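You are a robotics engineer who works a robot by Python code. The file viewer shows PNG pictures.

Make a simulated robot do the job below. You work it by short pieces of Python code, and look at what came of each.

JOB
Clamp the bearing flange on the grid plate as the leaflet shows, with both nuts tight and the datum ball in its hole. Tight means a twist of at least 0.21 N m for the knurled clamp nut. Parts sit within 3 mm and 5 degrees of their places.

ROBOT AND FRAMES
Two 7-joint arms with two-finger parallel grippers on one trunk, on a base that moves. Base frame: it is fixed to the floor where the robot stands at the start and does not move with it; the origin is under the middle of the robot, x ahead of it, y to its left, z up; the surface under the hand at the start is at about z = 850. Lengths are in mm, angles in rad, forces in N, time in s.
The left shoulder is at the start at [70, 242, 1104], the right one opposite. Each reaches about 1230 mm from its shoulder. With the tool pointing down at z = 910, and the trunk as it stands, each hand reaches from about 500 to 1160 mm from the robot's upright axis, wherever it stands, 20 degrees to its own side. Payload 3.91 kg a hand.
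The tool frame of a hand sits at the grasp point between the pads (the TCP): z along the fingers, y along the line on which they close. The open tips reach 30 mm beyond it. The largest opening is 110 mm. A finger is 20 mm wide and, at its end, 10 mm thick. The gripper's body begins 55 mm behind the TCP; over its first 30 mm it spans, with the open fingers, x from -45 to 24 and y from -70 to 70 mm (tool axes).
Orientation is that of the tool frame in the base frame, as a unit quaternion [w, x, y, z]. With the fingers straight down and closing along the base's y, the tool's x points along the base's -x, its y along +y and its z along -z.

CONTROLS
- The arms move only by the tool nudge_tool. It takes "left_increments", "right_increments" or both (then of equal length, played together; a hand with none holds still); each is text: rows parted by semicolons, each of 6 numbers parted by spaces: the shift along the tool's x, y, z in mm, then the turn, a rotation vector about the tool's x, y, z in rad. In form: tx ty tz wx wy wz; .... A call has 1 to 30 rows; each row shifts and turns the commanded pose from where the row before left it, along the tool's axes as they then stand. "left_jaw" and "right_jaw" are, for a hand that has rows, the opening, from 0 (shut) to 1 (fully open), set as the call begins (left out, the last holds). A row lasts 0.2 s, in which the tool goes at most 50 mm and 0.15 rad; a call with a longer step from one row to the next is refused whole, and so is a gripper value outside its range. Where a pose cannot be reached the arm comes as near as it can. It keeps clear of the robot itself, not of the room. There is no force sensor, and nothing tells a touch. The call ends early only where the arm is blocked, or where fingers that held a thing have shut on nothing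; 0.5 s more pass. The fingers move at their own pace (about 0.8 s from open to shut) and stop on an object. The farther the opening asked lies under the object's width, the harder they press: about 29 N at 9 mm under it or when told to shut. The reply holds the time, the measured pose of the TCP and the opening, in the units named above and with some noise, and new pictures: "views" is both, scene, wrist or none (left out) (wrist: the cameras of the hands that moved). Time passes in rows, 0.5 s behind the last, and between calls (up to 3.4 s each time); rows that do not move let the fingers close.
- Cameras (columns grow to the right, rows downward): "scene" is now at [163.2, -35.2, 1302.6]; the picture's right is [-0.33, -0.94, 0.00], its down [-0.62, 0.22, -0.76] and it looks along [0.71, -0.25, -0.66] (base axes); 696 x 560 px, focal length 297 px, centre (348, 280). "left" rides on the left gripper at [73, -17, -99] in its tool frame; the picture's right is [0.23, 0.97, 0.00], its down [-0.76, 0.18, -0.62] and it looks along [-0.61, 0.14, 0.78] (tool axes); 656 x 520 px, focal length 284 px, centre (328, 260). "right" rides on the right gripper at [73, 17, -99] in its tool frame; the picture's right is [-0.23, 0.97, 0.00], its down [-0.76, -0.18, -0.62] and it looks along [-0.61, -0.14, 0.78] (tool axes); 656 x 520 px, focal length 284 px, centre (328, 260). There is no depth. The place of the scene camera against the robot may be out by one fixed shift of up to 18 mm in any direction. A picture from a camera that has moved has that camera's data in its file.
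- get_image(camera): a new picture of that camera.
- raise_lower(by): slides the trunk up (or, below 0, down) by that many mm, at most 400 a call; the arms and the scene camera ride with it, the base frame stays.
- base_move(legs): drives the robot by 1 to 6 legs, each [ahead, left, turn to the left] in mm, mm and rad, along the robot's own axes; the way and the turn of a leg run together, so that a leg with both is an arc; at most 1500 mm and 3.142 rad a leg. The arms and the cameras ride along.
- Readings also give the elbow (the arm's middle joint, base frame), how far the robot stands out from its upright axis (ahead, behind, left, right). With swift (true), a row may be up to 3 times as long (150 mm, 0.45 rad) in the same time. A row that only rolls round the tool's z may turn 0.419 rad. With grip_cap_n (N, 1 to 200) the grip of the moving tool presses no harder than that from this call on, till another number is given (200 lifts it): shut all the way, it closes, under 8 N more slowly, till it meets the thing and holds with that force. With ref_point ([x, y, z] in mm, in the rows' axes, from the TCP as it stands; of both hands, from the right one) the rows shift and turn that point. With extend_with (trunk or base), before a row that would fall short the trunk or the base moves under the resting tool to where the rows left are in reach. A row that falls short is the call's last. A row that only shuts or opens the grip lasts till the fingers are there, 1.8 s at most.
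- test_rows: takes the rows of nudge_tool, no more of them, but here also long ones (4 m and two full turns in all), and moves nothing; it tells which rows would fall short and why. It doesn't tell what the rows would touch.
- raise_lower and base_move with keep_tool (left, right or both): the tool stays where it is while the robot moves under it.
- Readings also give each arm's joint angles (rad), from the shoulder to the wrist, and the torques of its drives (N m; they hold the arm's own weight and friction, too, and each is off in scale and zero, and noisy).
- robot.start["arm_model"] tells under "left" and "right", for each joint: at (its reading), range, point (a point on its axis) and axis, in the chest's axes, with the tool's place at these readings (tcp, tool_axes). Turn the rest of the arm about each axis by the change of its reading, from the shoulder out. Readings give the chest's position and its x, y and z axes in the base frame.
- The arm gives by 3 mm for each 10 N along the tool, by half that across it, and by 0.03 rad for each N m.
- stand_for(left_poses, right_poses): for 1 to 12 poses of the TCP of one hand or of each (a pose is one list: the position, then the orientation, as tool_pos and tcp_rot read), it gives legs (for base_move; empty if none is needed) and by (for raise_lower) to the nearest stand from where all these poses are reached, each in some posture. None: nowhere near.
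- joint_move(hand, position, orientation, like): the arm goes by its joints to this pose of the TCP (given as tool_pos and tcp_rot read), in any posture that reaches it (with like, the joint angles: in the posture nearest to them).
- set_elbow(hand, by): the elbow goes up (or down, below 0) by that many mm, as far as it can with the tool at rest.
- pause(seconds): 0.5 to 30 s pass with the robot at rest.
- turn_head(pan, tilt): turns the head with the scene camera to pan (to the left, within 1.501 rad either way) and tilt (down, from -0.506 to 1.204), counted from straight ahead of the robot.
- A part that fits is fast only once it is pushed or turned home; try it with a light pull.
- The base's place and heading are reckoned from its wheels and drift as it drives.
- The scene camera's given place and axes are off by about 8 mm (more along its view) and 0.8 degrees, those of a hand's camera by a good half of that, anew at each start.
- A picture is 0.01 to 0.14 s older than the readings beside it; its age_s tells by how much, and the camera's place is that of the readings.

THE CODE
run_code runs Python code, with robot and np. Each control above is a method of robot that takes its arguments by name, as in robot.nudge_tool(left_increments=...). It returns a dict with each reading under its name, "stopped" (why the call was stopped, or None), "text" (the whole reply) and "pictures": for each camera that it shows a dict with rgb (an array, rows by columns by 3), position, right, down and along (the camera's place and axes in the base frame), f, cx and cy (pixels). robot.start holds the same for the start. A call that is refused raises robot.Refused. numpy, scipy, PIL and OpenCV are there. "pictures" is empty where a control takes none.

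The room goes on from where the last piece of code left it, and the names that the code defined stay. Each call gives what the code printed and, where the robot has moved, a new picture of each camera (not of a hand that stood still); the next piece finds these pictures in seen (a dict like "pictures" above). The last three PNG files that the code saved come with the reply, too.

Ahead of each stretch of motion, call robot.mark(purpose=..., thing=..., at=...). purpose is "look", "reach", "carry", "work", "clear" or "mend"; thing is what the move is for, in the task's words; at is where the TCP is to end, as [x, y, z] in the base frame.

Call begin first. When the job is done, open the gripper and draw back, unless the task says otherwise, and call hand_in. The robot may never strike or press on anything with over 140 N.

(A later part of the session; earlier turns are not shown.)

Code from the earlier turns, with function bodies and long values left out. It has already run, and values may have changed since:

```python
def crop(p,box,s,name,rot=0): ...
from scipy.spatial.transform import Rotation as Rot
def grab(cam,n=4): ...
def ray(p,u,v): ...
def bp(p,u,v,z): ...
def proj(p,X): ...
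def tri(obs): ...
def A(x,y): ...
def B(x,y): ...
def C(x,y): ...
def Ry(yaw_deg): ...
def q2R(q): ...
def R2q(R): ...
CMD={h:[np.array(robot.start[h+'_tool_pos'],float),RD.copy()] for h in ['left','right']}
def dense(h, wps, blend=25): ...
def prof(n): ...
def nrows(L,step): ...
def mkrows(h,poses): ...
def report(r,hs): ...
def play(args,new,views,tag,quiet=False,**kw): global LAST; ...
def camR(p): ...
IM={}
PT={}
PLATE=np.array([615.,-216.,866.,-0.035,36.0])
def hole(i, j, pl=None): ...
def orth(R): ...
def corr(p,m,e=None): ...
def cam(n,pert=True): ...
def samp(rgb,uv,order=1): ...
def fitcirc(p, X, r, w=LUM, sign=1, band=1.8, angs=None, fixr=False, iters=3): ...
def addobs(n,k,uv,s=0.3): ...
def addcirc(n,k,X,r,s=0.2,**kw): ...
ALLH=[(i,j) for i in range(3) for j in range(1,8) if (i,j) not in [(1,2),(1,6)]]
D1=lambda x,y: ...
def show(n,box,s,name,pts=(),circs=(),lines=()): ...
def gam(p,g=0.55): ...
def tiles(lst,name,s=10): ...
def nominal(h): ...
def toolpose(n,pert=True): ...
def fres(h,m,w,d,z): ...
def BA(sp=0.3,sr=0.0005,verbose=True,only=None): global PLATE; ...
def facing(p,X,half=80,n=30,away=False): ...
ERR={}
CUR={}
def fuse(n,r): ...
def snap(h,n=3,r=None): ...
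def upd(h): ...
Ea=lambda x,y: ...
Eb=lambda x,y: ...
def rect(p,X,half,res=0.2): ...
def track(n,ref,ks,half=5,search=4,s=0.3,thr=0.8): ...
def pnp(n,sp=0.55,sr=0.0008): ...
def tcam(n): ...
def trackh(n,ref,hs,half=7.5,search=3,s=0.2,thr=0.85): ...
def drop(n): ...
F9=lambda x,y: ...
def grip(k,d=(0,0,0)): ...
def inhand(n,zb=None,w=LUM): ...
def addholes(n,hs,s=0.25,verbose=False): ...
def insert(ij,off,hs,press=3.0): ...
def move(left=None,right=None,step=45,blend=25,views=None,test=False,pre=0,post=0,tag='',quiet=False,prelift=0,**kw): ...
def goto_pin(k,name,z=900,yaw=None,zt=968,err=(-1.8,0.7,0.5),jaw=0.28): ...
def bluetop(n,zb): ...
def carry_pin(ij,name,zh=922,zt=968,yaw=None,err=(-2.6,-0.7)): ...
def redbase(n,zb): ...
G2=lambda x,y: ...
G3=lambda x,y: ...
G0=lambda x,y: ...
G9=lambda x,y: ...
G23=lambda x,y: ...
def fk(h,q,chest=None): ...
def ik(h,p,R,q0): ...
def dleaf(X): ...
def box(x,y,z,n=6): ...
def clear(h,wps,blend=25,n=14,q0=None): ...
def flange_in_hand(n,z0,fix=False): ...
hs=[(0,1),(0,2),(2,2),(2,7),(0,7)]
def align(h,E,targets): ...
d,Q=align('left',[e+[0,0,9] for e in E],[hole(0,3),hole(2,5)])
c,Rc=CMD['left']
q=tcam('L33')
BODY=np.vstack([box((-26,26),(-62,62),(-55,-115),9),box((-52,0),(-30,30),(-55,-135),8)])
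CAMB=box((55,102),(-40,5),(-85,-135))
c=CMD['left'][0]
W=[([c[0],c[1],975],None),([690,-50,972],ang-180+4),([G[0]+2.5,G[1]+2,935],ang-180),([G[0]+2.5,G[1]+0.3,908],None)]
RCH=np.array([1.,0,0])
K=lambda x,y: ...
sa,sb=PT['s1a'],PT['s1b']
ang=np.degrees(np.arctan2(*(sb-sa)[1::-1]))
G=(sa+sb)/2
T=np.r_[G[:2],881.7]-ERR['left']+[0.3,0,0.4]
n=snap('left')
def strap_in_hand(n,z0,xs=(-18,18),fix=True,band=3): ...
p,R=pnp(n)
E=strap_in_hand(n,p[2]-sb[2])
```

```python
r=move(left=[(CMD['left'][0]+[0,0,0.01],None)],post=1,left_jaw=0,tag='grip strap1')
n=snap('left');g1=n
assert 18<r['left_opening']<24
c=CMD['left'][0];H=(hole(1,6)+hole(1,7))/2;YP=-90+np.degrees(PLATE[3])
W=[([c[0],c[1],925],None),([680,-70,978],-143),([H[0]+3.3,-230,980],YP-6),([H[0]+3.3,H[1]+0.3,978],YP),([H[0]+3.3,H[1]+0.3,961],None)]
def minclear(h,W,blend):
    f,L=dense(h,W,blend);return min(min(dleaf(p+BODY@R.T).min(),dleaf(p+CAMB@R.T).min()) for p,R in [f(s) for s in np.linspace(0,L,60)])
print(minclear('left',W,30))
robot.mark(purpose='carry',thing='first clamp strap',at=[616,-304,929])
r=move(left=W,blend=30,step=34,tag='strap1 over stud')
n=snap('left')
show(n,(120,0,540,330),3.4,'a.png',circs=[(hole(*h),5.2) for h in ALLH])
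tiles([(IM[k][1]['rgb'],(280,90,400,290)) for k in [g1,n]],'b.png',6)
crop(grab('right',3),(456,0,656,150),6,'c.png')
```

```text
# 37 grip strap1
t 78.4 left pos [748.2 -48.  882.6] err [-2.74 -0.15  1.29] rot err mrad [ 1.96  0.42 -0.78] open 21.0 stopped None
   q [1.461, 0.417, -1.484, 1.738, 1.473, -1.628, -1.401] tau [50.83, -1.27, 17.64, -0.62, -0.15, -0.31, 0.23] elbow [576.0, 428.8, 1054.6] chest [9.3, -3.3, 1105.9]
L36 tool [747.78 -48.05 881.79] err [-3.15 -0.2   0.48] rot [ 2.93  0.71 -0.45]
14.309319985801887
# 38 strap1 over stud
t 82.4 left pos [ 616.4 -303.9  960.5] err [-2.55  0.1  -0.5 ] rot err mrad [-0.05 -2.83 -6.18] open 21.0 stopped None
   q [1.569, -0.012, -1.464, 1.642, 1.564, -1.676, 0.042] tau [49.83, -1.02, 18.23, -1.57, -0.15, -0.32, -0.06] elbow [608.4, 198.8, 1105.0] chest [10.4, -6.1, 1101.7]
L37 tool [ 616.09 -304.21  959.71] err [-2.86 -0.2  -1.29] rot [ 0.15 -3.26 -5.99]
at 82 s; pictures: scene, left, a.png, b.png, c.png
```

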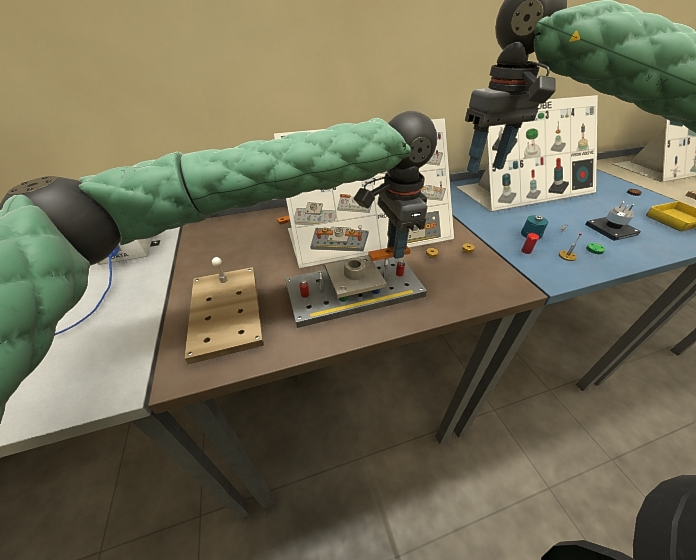

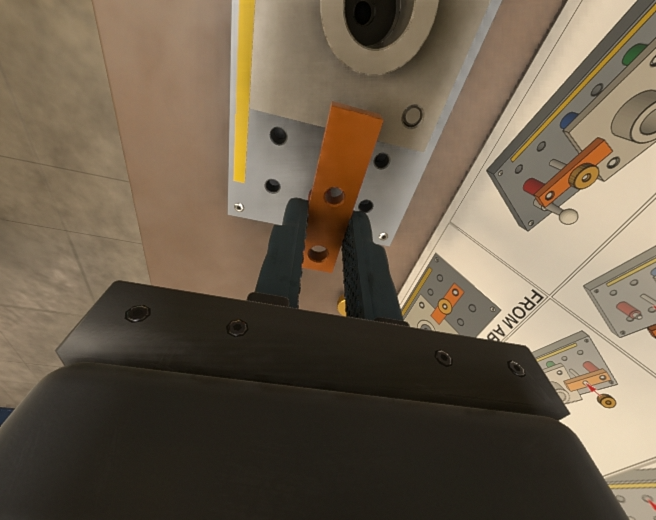

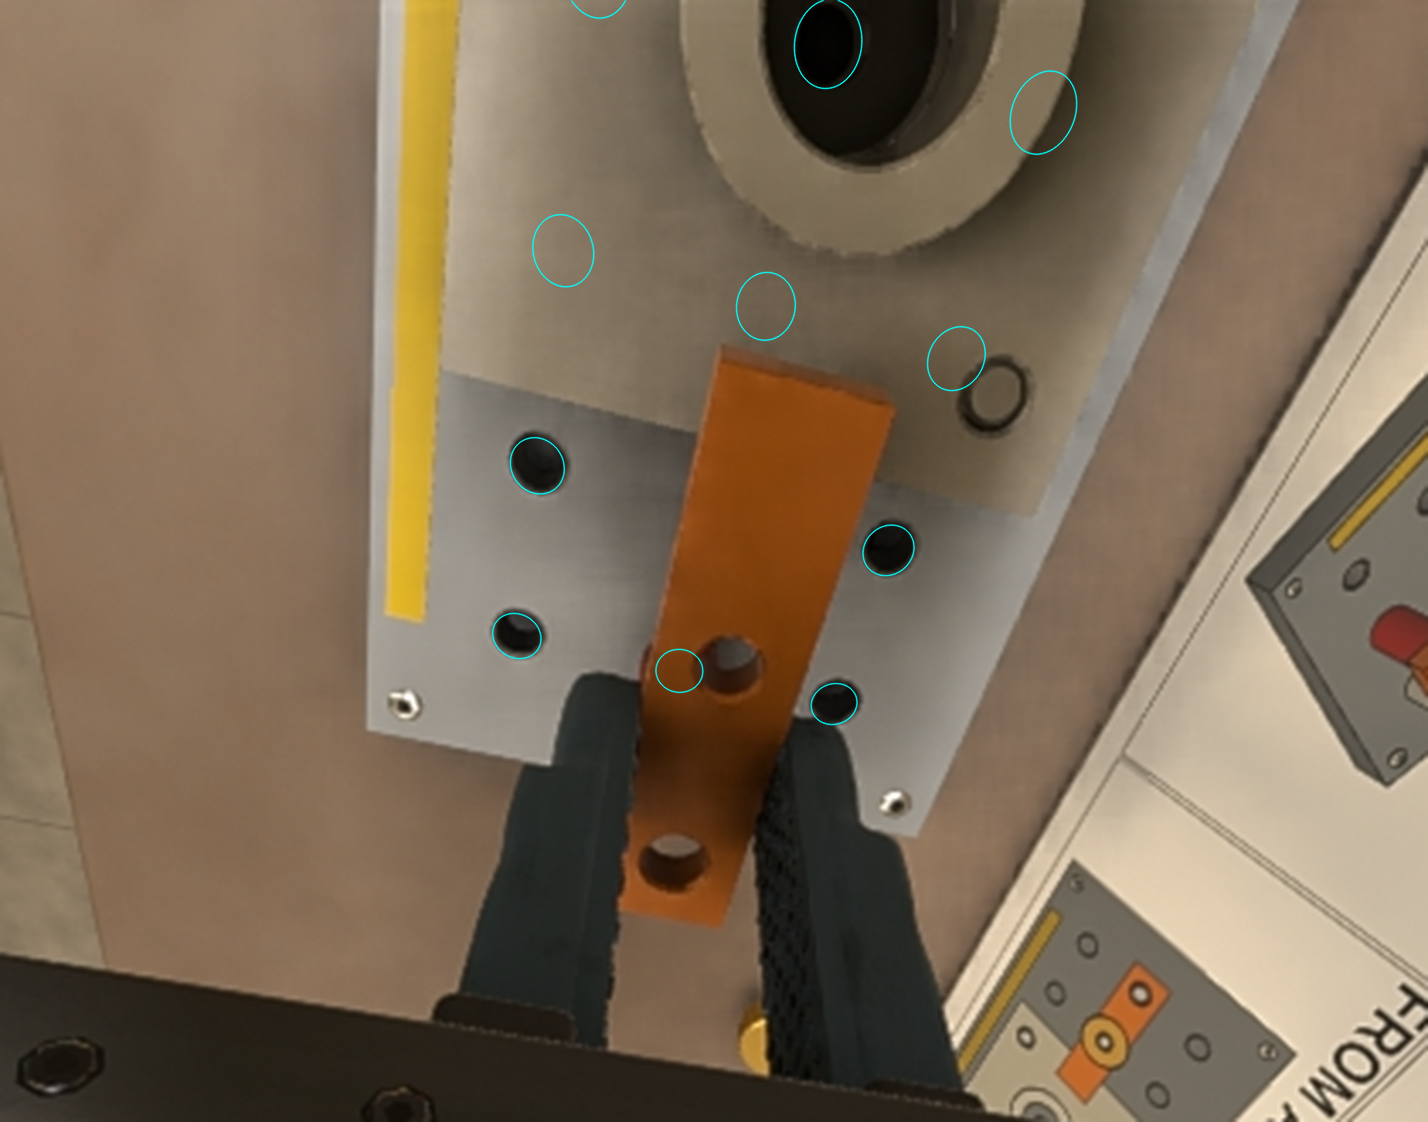

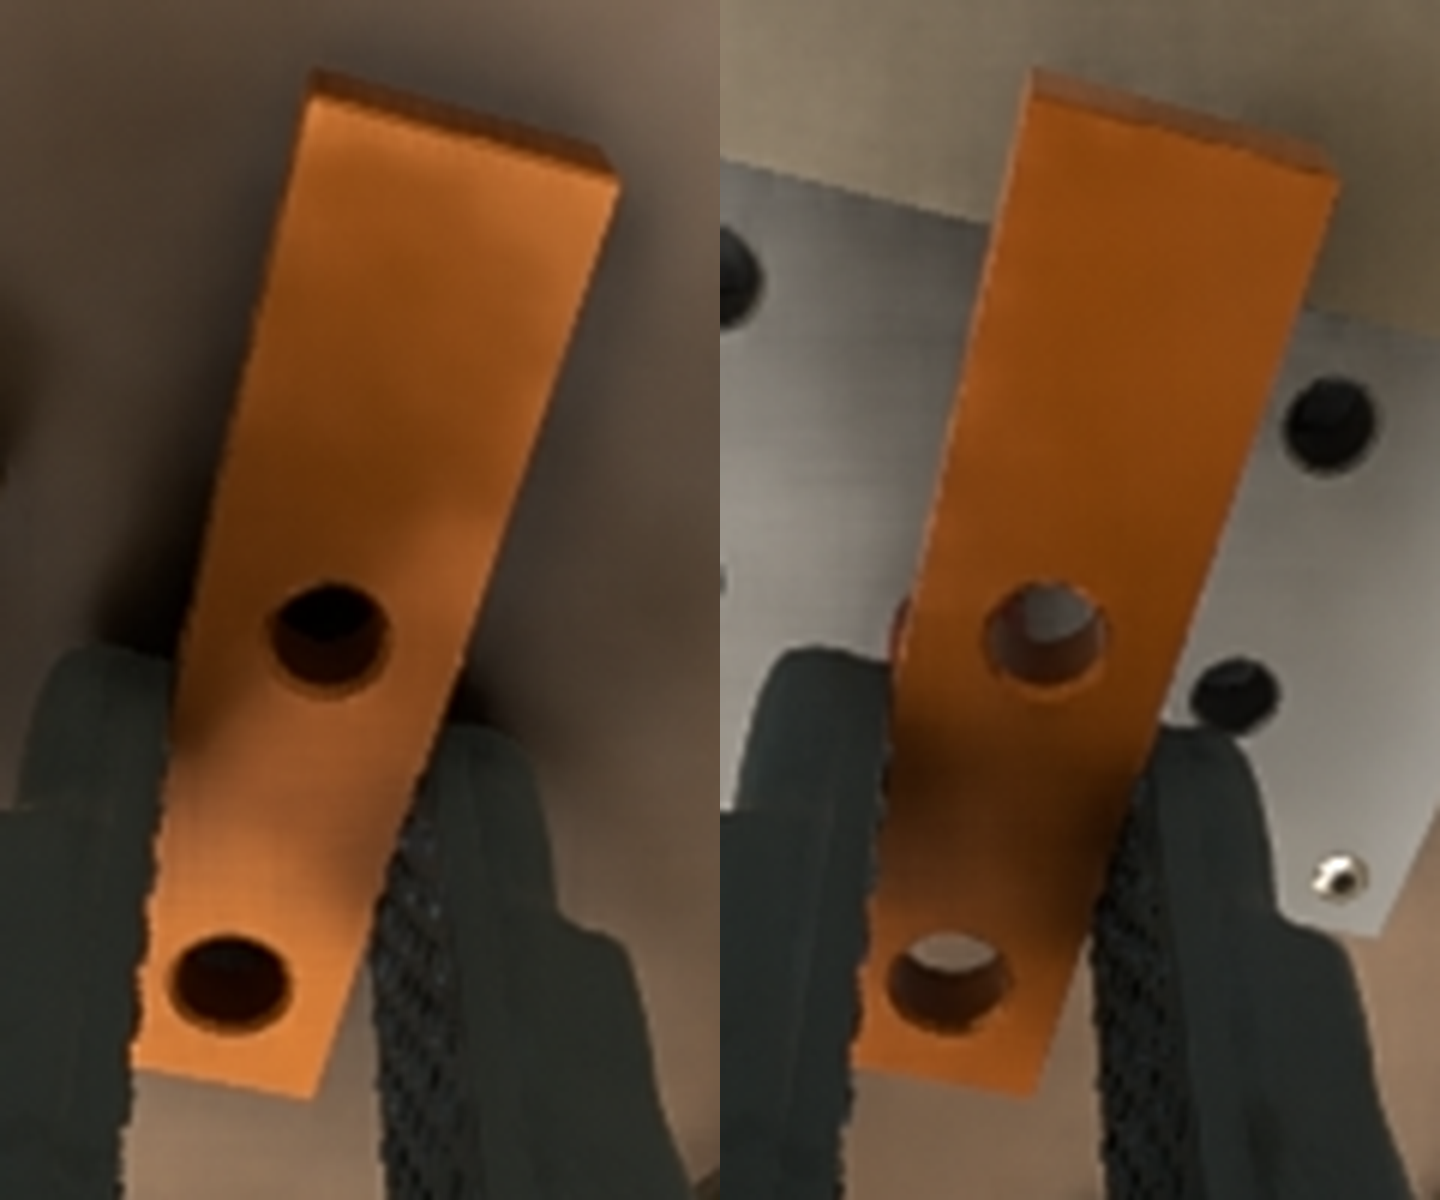

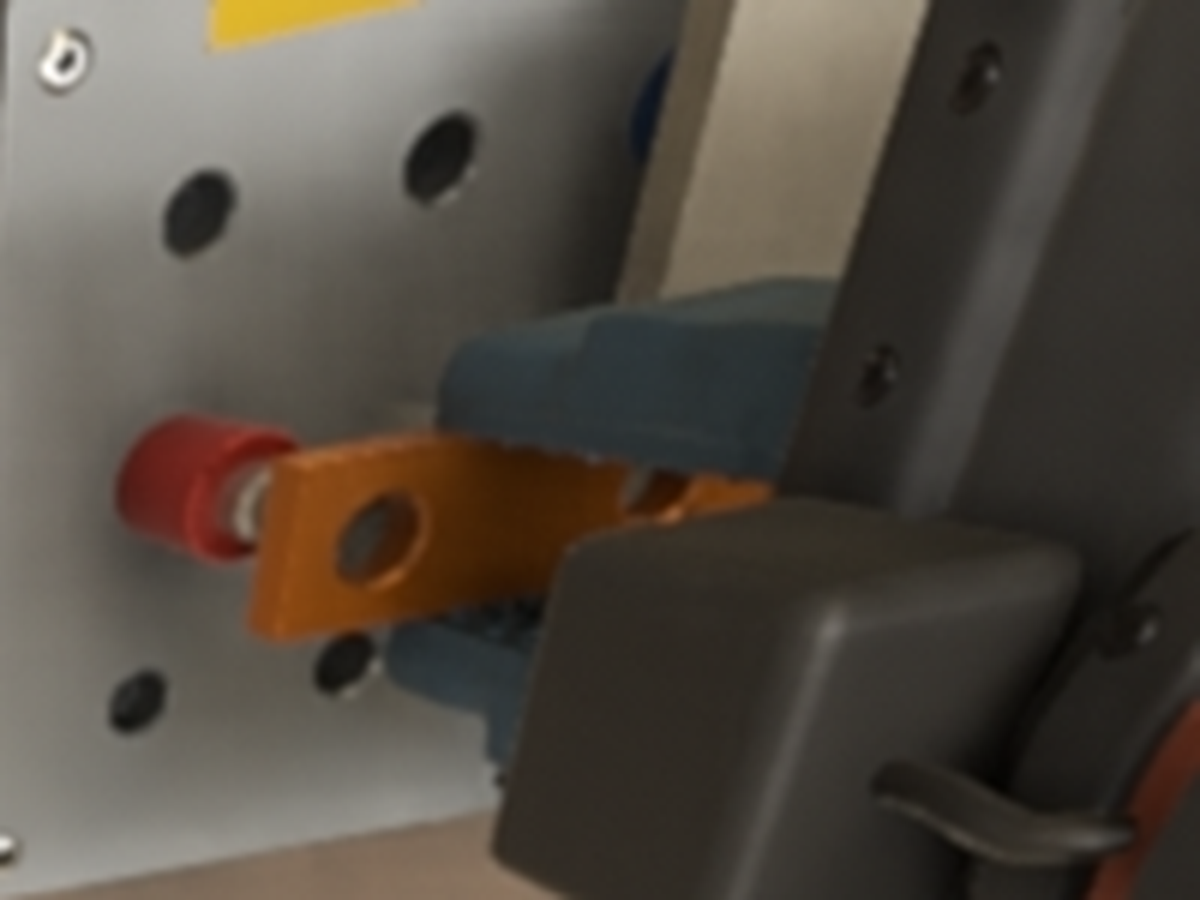

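```python
E=strap_in_hand(g1,23.0)
q=tcam(g1);print([bp(q,280+x/6,90+y/6,22.8) for x,y in [(331,642),(231,985),(308,94),(622,186),(315,1101)]])
hs=[(0,6),(0,7),(2,6),(2,7)]
addholes(n,hs);addcirc(n,('h',1,4),hole(1,4),5.1,band=1,fixr=True,s=0.5);pnp(n)
Eh=[bp(q,280+231/6,90+985/6,22.8),bp(q,280+331/6,90+642/6,22.8)]
d,Q=align('left',[e+[0,0,10] for e in Eh],[hole(1,7),hole(1,6)])
assert np.linalg.norm(d[:2])<3
c,Rc=CMD['left']
r=move(left=[([c[0]+d[0],c[1]+d[1],c[2]-3],Q@Rc),([c[0]+d[0],c[1]+d[1],926.3],None)],step=5,blend=1.5,tag='strap1 down')
n=snap('left');addholes(n,hs,0.3);p,R=pnp(n);align('left',Eh,[hole(1,7),hole(1,6)])
crop(IM[n][1],(200,60,460,330),5,'a.png')
crop(grab('scene',3),(280,220,440,340),8,'b.png');crop(grab('right',3),(456,0,656,150),6,'c.png')
```

```text
strap holes in hand [array([-18.09,   0.09,  23.  ]), array([18.61,  0.09, 23.  ])] [array([5.86, 0.11, 1.  ]), array([4.47, 0.13, 0.96])] d 36.69852955553662
[array([18.22,  0.4 , 22.8 ]), array([-17.63,   0.06,  22.8 ]), array([ 56.02, -10.97,  22.8 ]), array([55.63, 11.21, 22.8 ]), array([-29.73,  11.2 ,  22.8 ])]
L37 holes 4 e [0.6  0.23 0.15 0.18]
  L37 ('h', 1, 4) [ 619.14 -213.94  865.88] r 5.10 e 0.16 in 0.67
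L37 pnp 5 rms 0.57 [-0.02 -0.57  0.7  -0.29  0.17  0.56]
L37 tool [ 616.09 -304.8   960.43] err [-2.86 -0.79 -0.57] rot [-0.14 -3.1  -5.43]
now [[ 615.52 -322.42  927.63]
 [ 617.36 -286.61  927.63]] shift [ -0.79   0.21 -61.75] yaw mrad 14.850438524179872
# 39 strap1 down
t 84.6 left pos [ 614.4 -304.8  929.7] err [-3.76 -1.    3.4 ] rot err mrad [ 1.37 -4.25 -5.46] open 21.0 stopped None
   q [1.541, -0.009, -1.497, 1.649, 1.536, -1.642, 0.058] tau [44.66, -3.92, 14.62, 0.25, 0.39, 0.05, 0.1] elbow [609.2, 200.9, 1090.1] chest [9.5, -5.5, 1102.0]
L38 tool [ 614.97 -304.89  929.78] err [-3.2  -1.1   3.48] rot [-0.76 -3.93 -4.46]
  bad hole L38 2 7 5.1 0.6668667419605994 0.625
L38 holes 3 e [0.08 0.15 0.23]
L38 pnp 3 rms 0.07 [-0.09  0.53 -0.05  0.18  0.04  0.04]
L38 tool [ 614.88 -304.35  929.72] err [-3.29 -0.55  3.42] rot [-0.59 -3.88 -4.43]
now [[ 614.57 -321.99  906.93]
 [ 615.84 -286.15  906.91]] shift [  0.44  -0.24 -41.04] yaw mrad -1.007515485930092
at 85 s; pictures: scene, left, a.png, b.png, c.png
```

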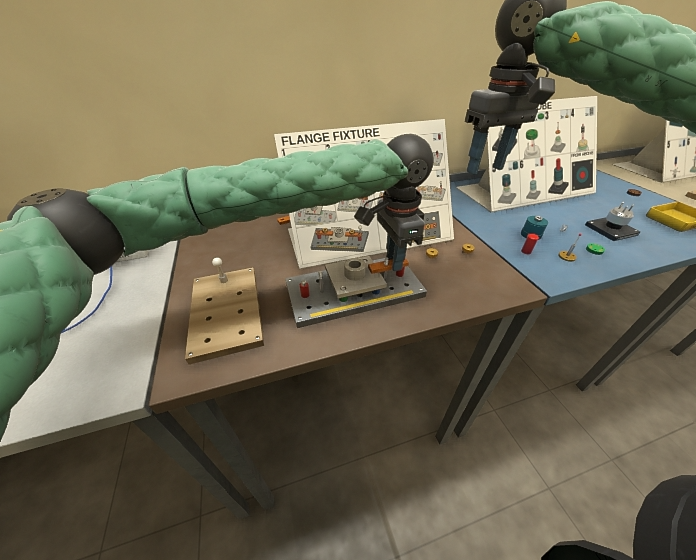

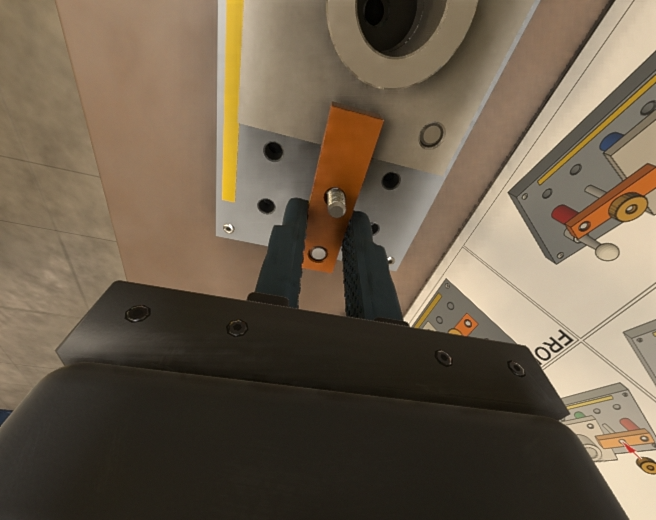

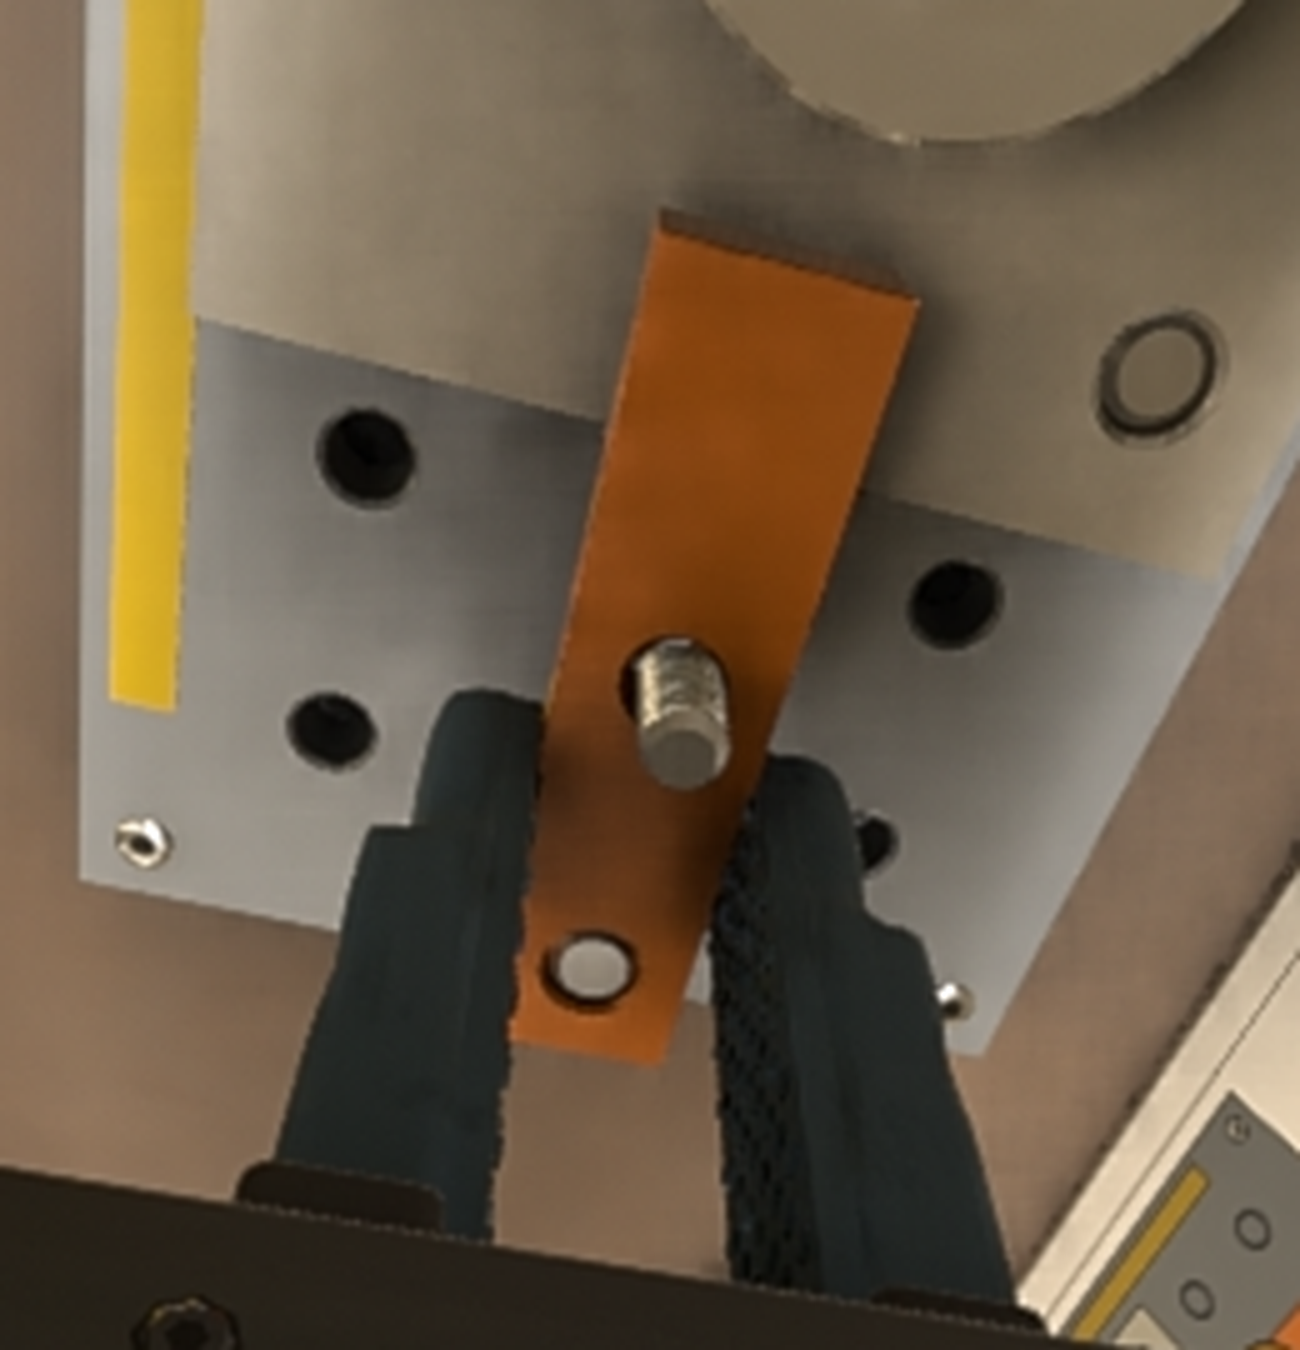

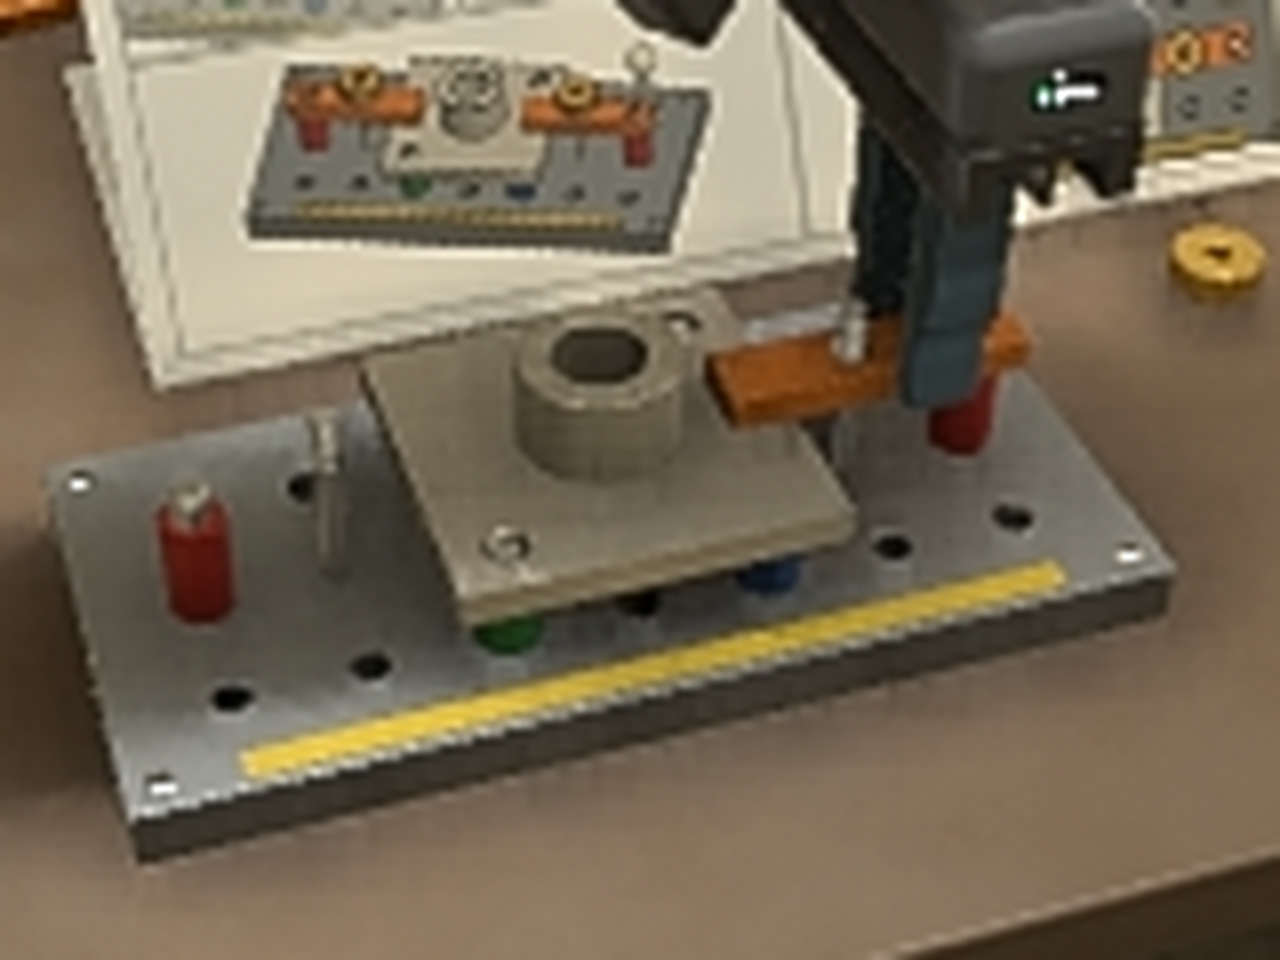

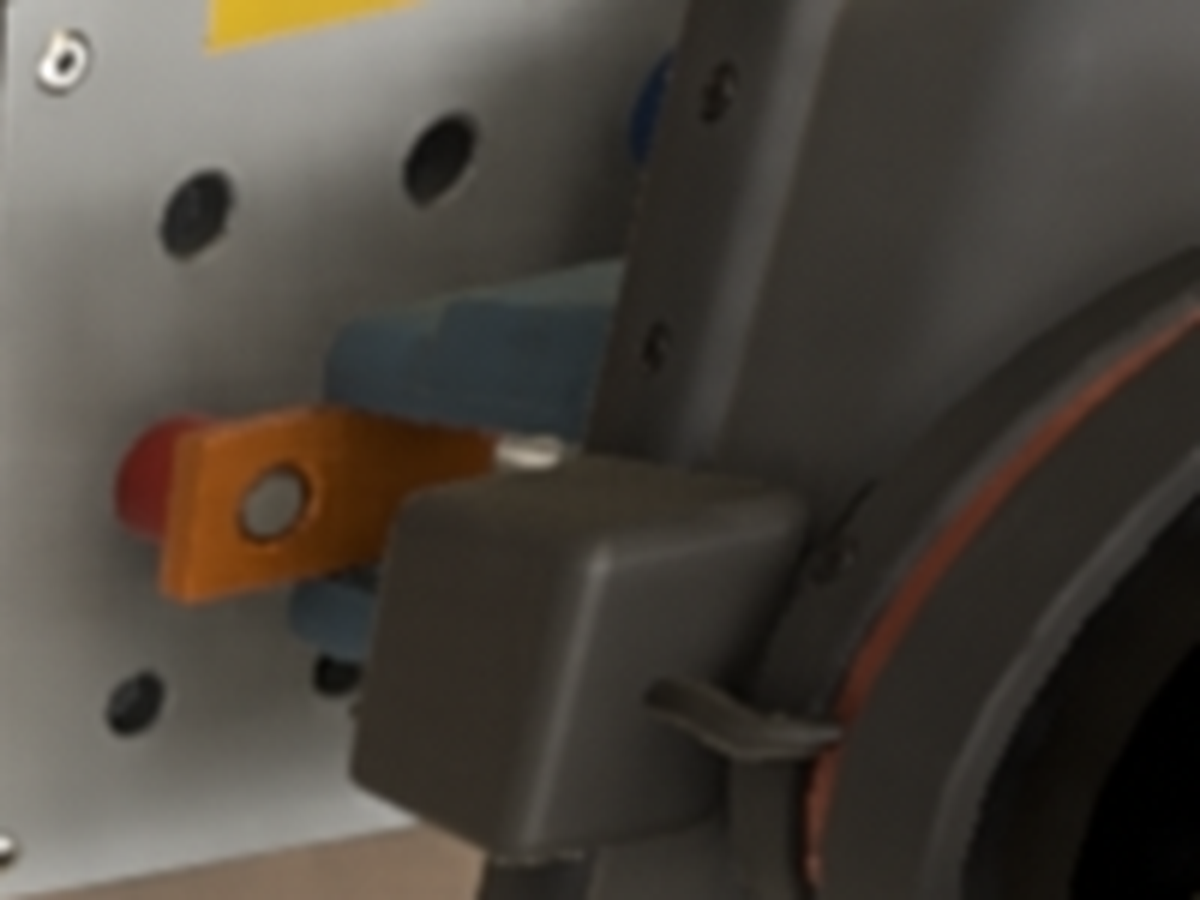

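```python
TILT=Rot.from_euler('y',-8,degrees=True).as_matrix()
R2_=Ry(-81.7)@TILT
G=np.array([971.9,-136.6,855.2])-27*R2_[:,2];print(G)
c=CMD['left'][0]
W=[([c[0],c[1],975],None),([690,-65,990],-88),([810,8,985],Ry(-85)@Rot.from_euler('y',-3,degrees=True).as_matrix()),([955,-5,940],R2_),(G+[3,1,22],None)]
_=clear('left',W+[(G,None)],40,22)
t=move(left=W+[(G,None)],blend=40,step=40,test=True)
```

```text
[ 971.36 -132.88  881.94]
[ 618. -304.  926.] body 102 cam 168 fing 82 wrist 174 forearm 181 elbow [ 609.  196. 1085.] q [ 1.53 -0.01 -1.5   1.62  1.53 -1.64  0.03]
[ 619. -303.  961.] body 119 cam 185 fing 99 wrist 191 forearm 197 elbow [ 609.  196. 1104.] q [ 1.56 -0.01 -1.47  1.62  1.57 -1.67  0.03]
[ 625. -282.  976.] body 122 cam 188 fing 102 wrist 194 forearm 200 elbow [ 610.  215. 1111.] q [ 1.58  0.03 -1.46  1.64  1.58 -1.68  0.03]
[ 635. -248.  978.] body 115 cam 182 fing 96 wrist 188 forearm 195 elbow [ 610.  248. 1111.] q [ 1.57  0.09 -1.45  1.68  1.59 -1.68  0.02]
[ 645. -214.  981.] body 109 cam 176 fing 89 wrist 181 forearm 189 elbow [ 609.  281. 1111.] q [ 1.57  0.15 -1.45  1.72  1.59 -1.69  0.  ]
[ 655. -180.  983.] body 102 cam 170 fing 83 wrist 175 forearm 184 elbow [ 605.  314. 1111.] q [ 1.57  0.21 -1.44  1.75  1.6  -1.69 -0.02]
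[ 666. -146.  985.] body 96 cam 166 fing 76 wrist 168 forearm 179 elbow [ 600.  346. 1111.] q [ 1.57  0.27 -1.44  1.78  1.6  -1.7  -0.04]
[ 676. -112.  987.] body 89 cam 168 fing 70 wrist 162 forearm 179 elbow [ 592.  377. 1110.] q [ 1.57  0.33 -1.43  1.8   1.6  -1.7  -0.07]
[688. -80. 989.] body 81 cam 174 fing 66 wrist 156 forearm 182 elbow [ 584.  404. 1110.] q [ 1.57  0.38 -1.43  1.81  1.61 -1.71 -0.11]
[710. -55. 989.] body 75 cam 177 fing 69 wrist 146 forearm 180 elbow [ 577.  424. 1109.] q [ 1.57  0.42 -1.42  1.79  1.6  -1.7  -0.15]
[739. -35. 988.] body 72 cam 176 fing 77 wrist 133 forearm 174 elbow [ 573.  436. 1107.] q [ 1.56  0.44 -1.42  1.75  1.59 -1.69 -0.21]
[769. -17. 987.] body 66 cam 180 fing 93 wrist 123 forearm 171 elbow [ 570.  443. 1105.] q [ 1.56  0.46 -1.42  1.69  1.59 -1.68 -0.27]
[800.  -1. 984.] body 74 cam 186 fing 105 wrist 118 forearm 168 elbow [ 569.  446. 1102.] q [ 1.55  0.46 -1.41  1.63  1.58 -1.67 -0.32]
[832.   5. 978.] body 78 cam 188 fing 109 wrist 110 forearm 161 elbow [ 571.  440. 1098.] q [ 1.54  0.45 -1.41  1.55  1.57 -1.65 -0.38]
[866.   3. 968.] body 75 cam 183 fing 112 wrist 100 forearm 149 elbow [ 577.  424. 1093.] q [ 1.53  0.42 -1.41  1.46  1.56 -1.62 -0.43]
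[900.  -0. 957.] body 80 cam 180 fing 118 wrist 98 forearm 141 elbow [ 583.  405. 1088.] q [ 1.52  0.38 -1.41  1.35  1.55 -1.6  -0.48]
[932.  -5. 947.] body 87 cam 182 fing 128 wrist 101 forearm 136 elbow [ 590.  384. 1083.] q [ 1.52  0.34 -1.41  1.25  1.55 -1.57 -0.53]
[953. -21. 937.] body 87 cam 173 fing 130 wrist 94 forearm 123 elbow [ 597.  357. 1079.] q [ 1.51  0.29 -1.41  1.16  1.54 -1.55 -0.56]
[962. -51. 927.] body 73 cam 149 fing 121 wrist 73 forearm 95 elbow [ 603.  325. 1076.] q [ 1.51  0.23 -1.42  1.09  1.53 -1.54 -0.57]
[967. -85. 917.] body 63 cam 122 fing 116 wrist 52 forearm 66 elbow [ 607.  291. 1073.] q [ 1.5   0.17 -1.43  1.03  1.52 -1.53 -0.57]
[ 972. -119.  908.] body 69 cam 102 fing 121 wrist 41 forearm 40 elbow [ 609.  255. 1071.] q [ 1.5   0.1  -1.43  0.95  1.52 -1.51 -0.58]
[ 971. -133.  882.] body 80 cam 102 fing 133 wrist 46 forearm 38 elbow [ 609.  242. 1058.] q [ 1.48  0.08 -1.44  0.93  1.51 -1.49 -0.58]
21 every row is in reach
at 85 s; pictures: scene
```

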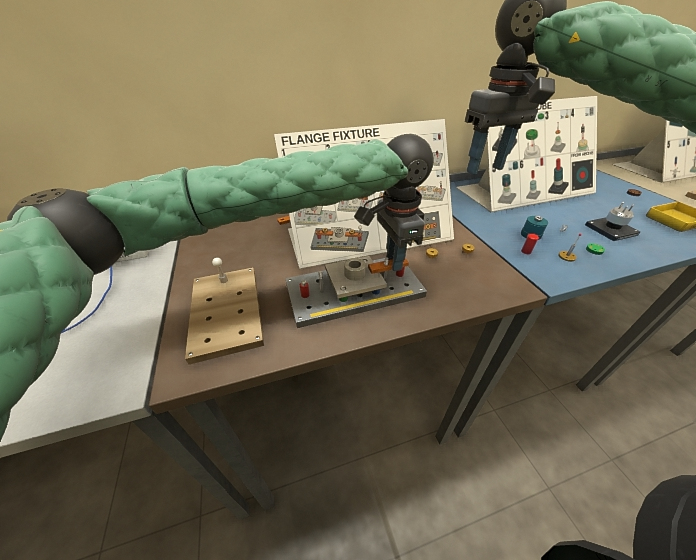

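```python
robot.mark(purpose='reach',thing='second clamp strap',at=[971,-133,882])
r=move(left=W,blend=36,step=38,pre=2,prelift=2.5,left_jaw=0.33,tag='over strap2')
n=snap('left')
show(n,(160,60,520,330),4,'a.png',pts=[PT['s2a'],PT['s2c1']])
```

```text
# 40 over strap2
t 89.8 left pos [ 972.4 -131.5  905. ] err [-1.96  0.38  1.06] rot err mrad [ 5.86  4.76 -1.81] open 36.0 stopped None
   q [1.503, 0.094, -1.431, 0.981, 1.508, -1.522, -0.548] tau [60.99, -1.01, 14.22, 1.38, -0.15, -0.08, 0.18] elbow [610.1, 255.4, 1073.7] chest [10.9, -5.3, 1102.2]
L39 tool [ 972.08 -132.11  904.97] err [-2.28 -0.23  1.03] rot [ 5.85  2.84 -0.53]
at 90 s; pictures: scene, left, a.png
```

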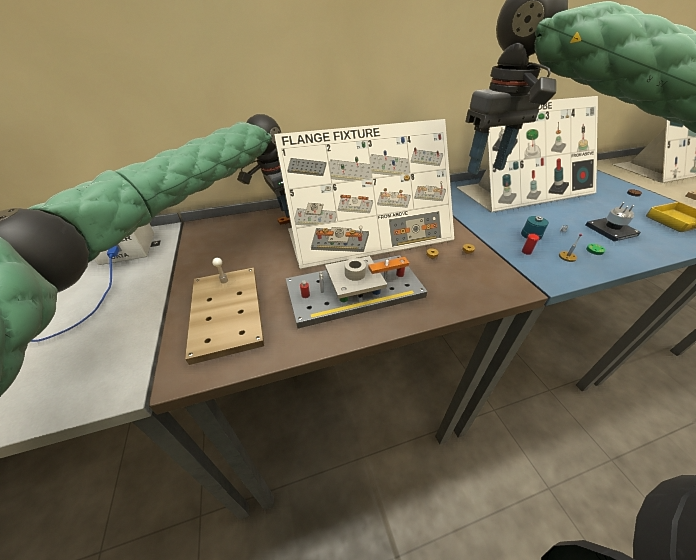

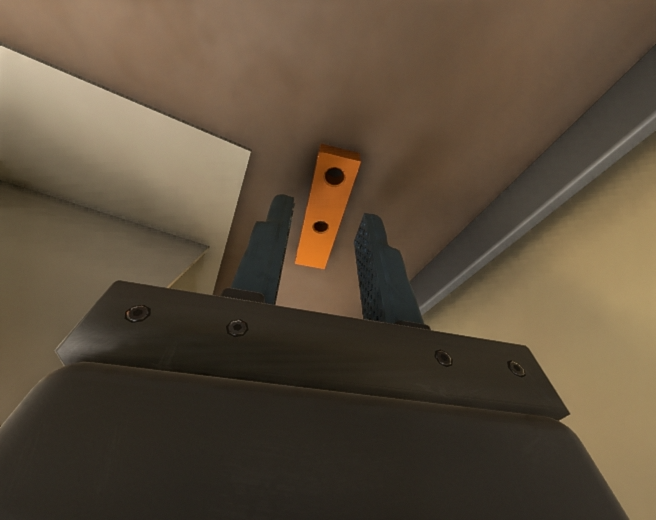

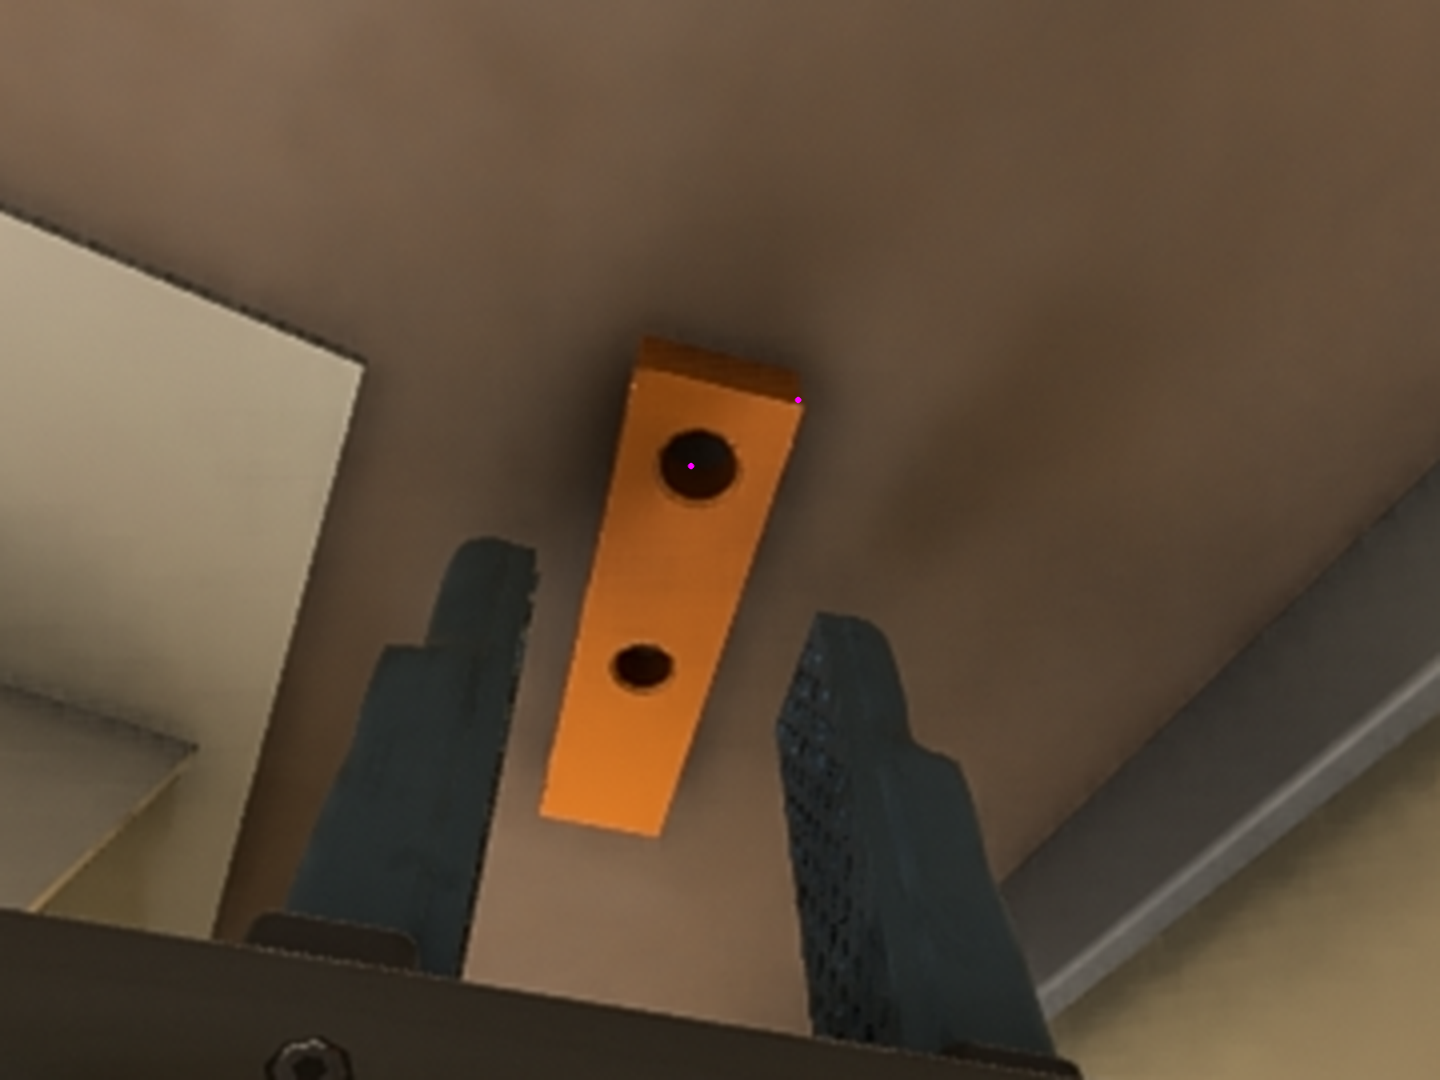

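```python
K=lambda x,y:(160+x/4,60+y/4)
cs=np.array([bp(cam(n),*K(*uv),858.6) for uv in [(634,366),(805,407),(540,814),(660,838)]]);print(cs)
a,b=cs[:2].mean(0),cs[2:].mean(0);u=(b-a)/np.linalg.norm(b-a);ang=np.degrees(np.arctan2(u[1],u[0]));print(ang,np.linalg.norm(b-a))
R2_=Ry(ang)@TILT
G=a+u*(12+22);G=np.r_[G[:2],855.5]-27*R2_[:,2];print(G)
r=move(left=[(G-ERR['left']+[0.4,0,0.4],R2_)],step=10,tag='down strap2')
n=snap('left');p,R=toolpose(n)
assert np.linalg.norm(p-G)<2.5
r=move(left=[(CMD['left'][0]+[0,0,0.01],None)],post=1,left_jaw=0,tag='grip strap2')
n=snap('left');g2=n
crop(IM[n][1],(270,140,390,310),8,'a.png')
```

```text
[[ 957.29 -108.85  858.6 ]
 [ 979.57 -105.46  858.6 ]
 [ 970.61 -192.9   858.6 ]
 [ 992.61 -190.17  858.6 ]]
-81.12018971106717 85.4035104190715
[ 973.1  -137.04  882.24]
# 41 down strap2
t 90.9 left pos [ 972.9 -137.8  884.5] err [-2.88 -0.99  2.89] rot err mrad [ 3.55 -3.39 -4.21] open 36.0 stopped None
   q [1.482, 0.087, -1.435, 0.972, 1.487, -1.497, -0.545] tau [61.54, -0.96, 13.71, 2.69, -0.18, 0.1, 0.02] elbow [608.3, 253.3, 1061.5] chest [11.0, -5.4, 1102.2]
L40 tool [ 973.   -137.75  883.85] err [-2.78 -0.95  2.24] rot [ 3.39 -3.64 -4.23]
# 42 grip strap2
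t 91.9 left pos [ 972.4 -137.3  882.2] err [-3.38 -0.5   0.58] rot err mrad [ 5.03 -1.85 -4.52] open 21.3 stopped None
   q [1.48, 0.087, -1.436, 0.974, 1.487, -1.497, -0.543] tau [60.05, -0.12, 14.26, 0.55, -0.06, -0.05, 0.1] elbow [608.3, 253.3, 1061.5] chest [11.0, -5.4, 1102.1]
L41 tool [ 972.16 -136.98  881.68] err [-3.62 -0.17  0.07] rot [ 5.27 -2.25 -3.61]
at 92 s; pictures: scene, left, a.png
```

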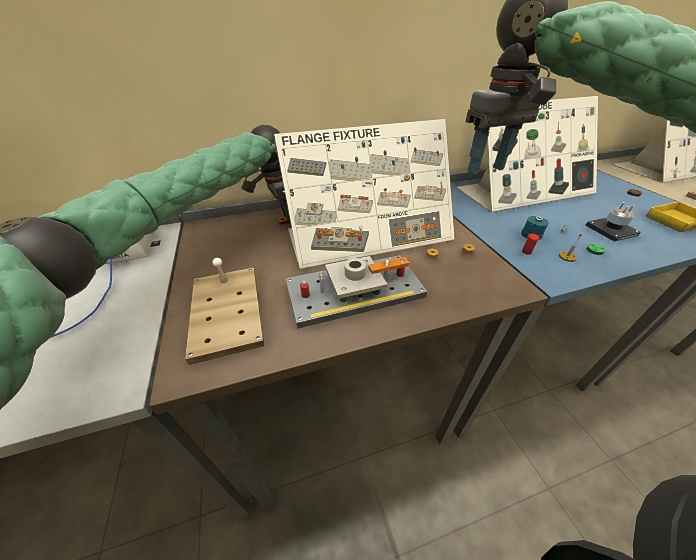

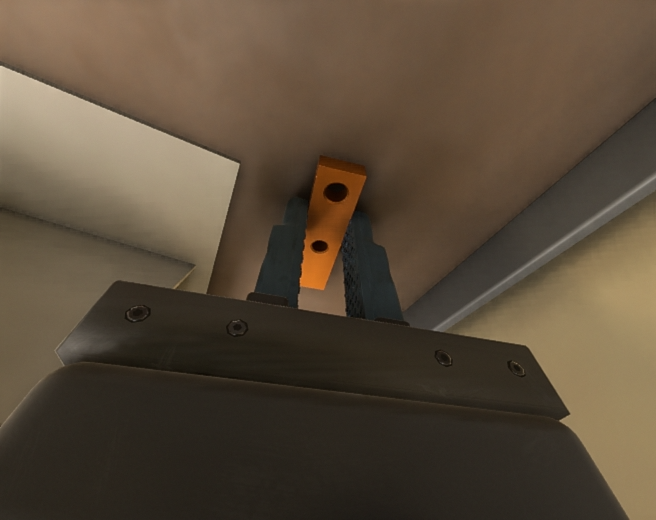

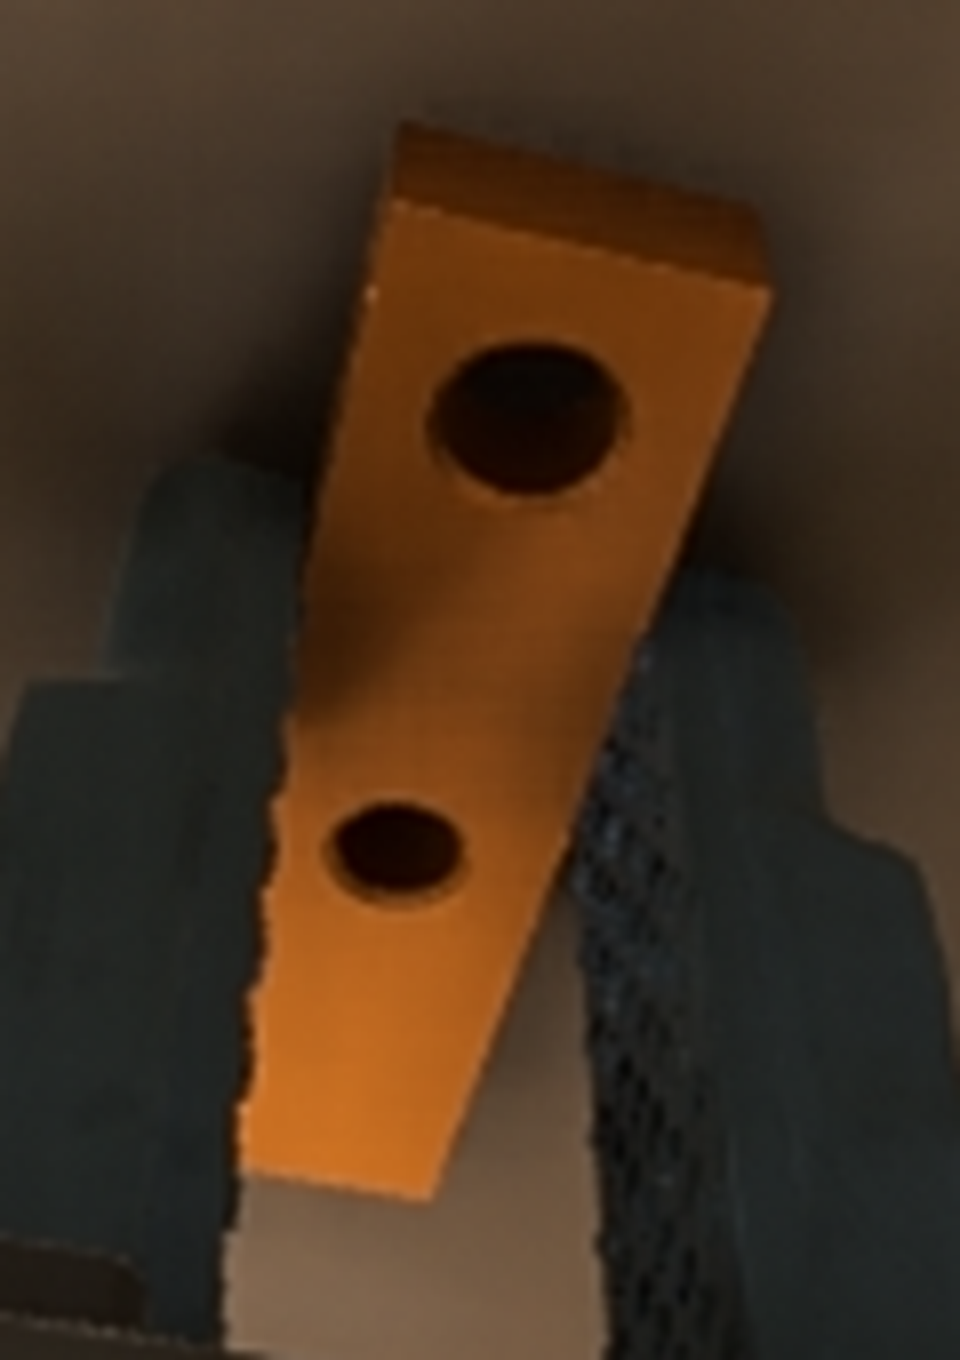

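```python
K=lambda x,y:(270+x/8,140+y/8)
p,R=toolpose(g2)
pts=np.array([bp(cam(g2),*K(*uv),858.6) for uv in [(528,421),(397,854),(389,197),(775,289),(434,1202)]]);print(pts,np.linalg.norm(pts[0]-pts[1]),np.linalg.norm(pts[3]-pts[4]),np.linalg.norm(pts[3]-pts[2]))
Eh=[R.T@(x-p) for x in pts[:2]];Eb=[R.T@(x-[0,0,10]-p) for x in pts[:2]]
RP=Ry(YP)@TILT
H=(hole(1,1)+hole(1,2))/2-RP@np.mean(Eb,0);print(H)
c=CMD['left'][0]
W=[(c+[0,0,22],None),([955,0,940],None),([810,12,972],Ry(-85)@TILT),([680,-55,976],Ry(-90)@TILT),([H[0]+2.8,H[1]+0.3,975],RP),([H[0]+2.8,H[1]+0.3,961],None)]
print(minclear('left',W,36))
robot.mark(purpose='carry',thing='second clamp strap',at=[622,-124,930])
r=move(left=W,blend=36,step=34,tag='strap2 over stud')
n=snap('left')
show(n,(120,0,540,330),3.4,'a.png',circs=[(hole(*h),5.2) for h in ALLH])
tiles([(IM[k][1]['rgb'],(280,140,380,310)) for k in [g2,n]],'b.png',7)
```

```text
[[ 969.28 -118.52  858.6 ]
 [ 974.75 -154.26  858.6 ]
 [ 956.77 -108.57  858.6 ]
 [ 978.56 -105.27  858.6 ]
 [ 991.66 -189.86  858.6 ]] 36.159482674816495 85.59747794545633 22.033360869184133
[ 622.31 -124.72  898.97]
63.46535447348485
# 43 strap2 over stud
t 96.1 left pos [ 621.5 -123.2  961.3] err [-3.61  1.22  0.3 ] rot err mrad [1.   3.15 0.58] open 21.3 stopped None
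   q [1.508, 0.363, -1.395, 1.962, 1.573, -1.592, -0.012] tau [47.82, -0.86, 17.55, 0.09, -0.11, 0.01, 0.2] elbow [584.4, 402.7, 1074.1] chest [10.1, -3.2, 1101.3]
L42 tool [ 621.8  -122.97  961.02] err [-3.31  1.46  0.02] rot [-0.41  3.45  0.64]
at 96 s; pictures: scene, left, a.png, b.png
```

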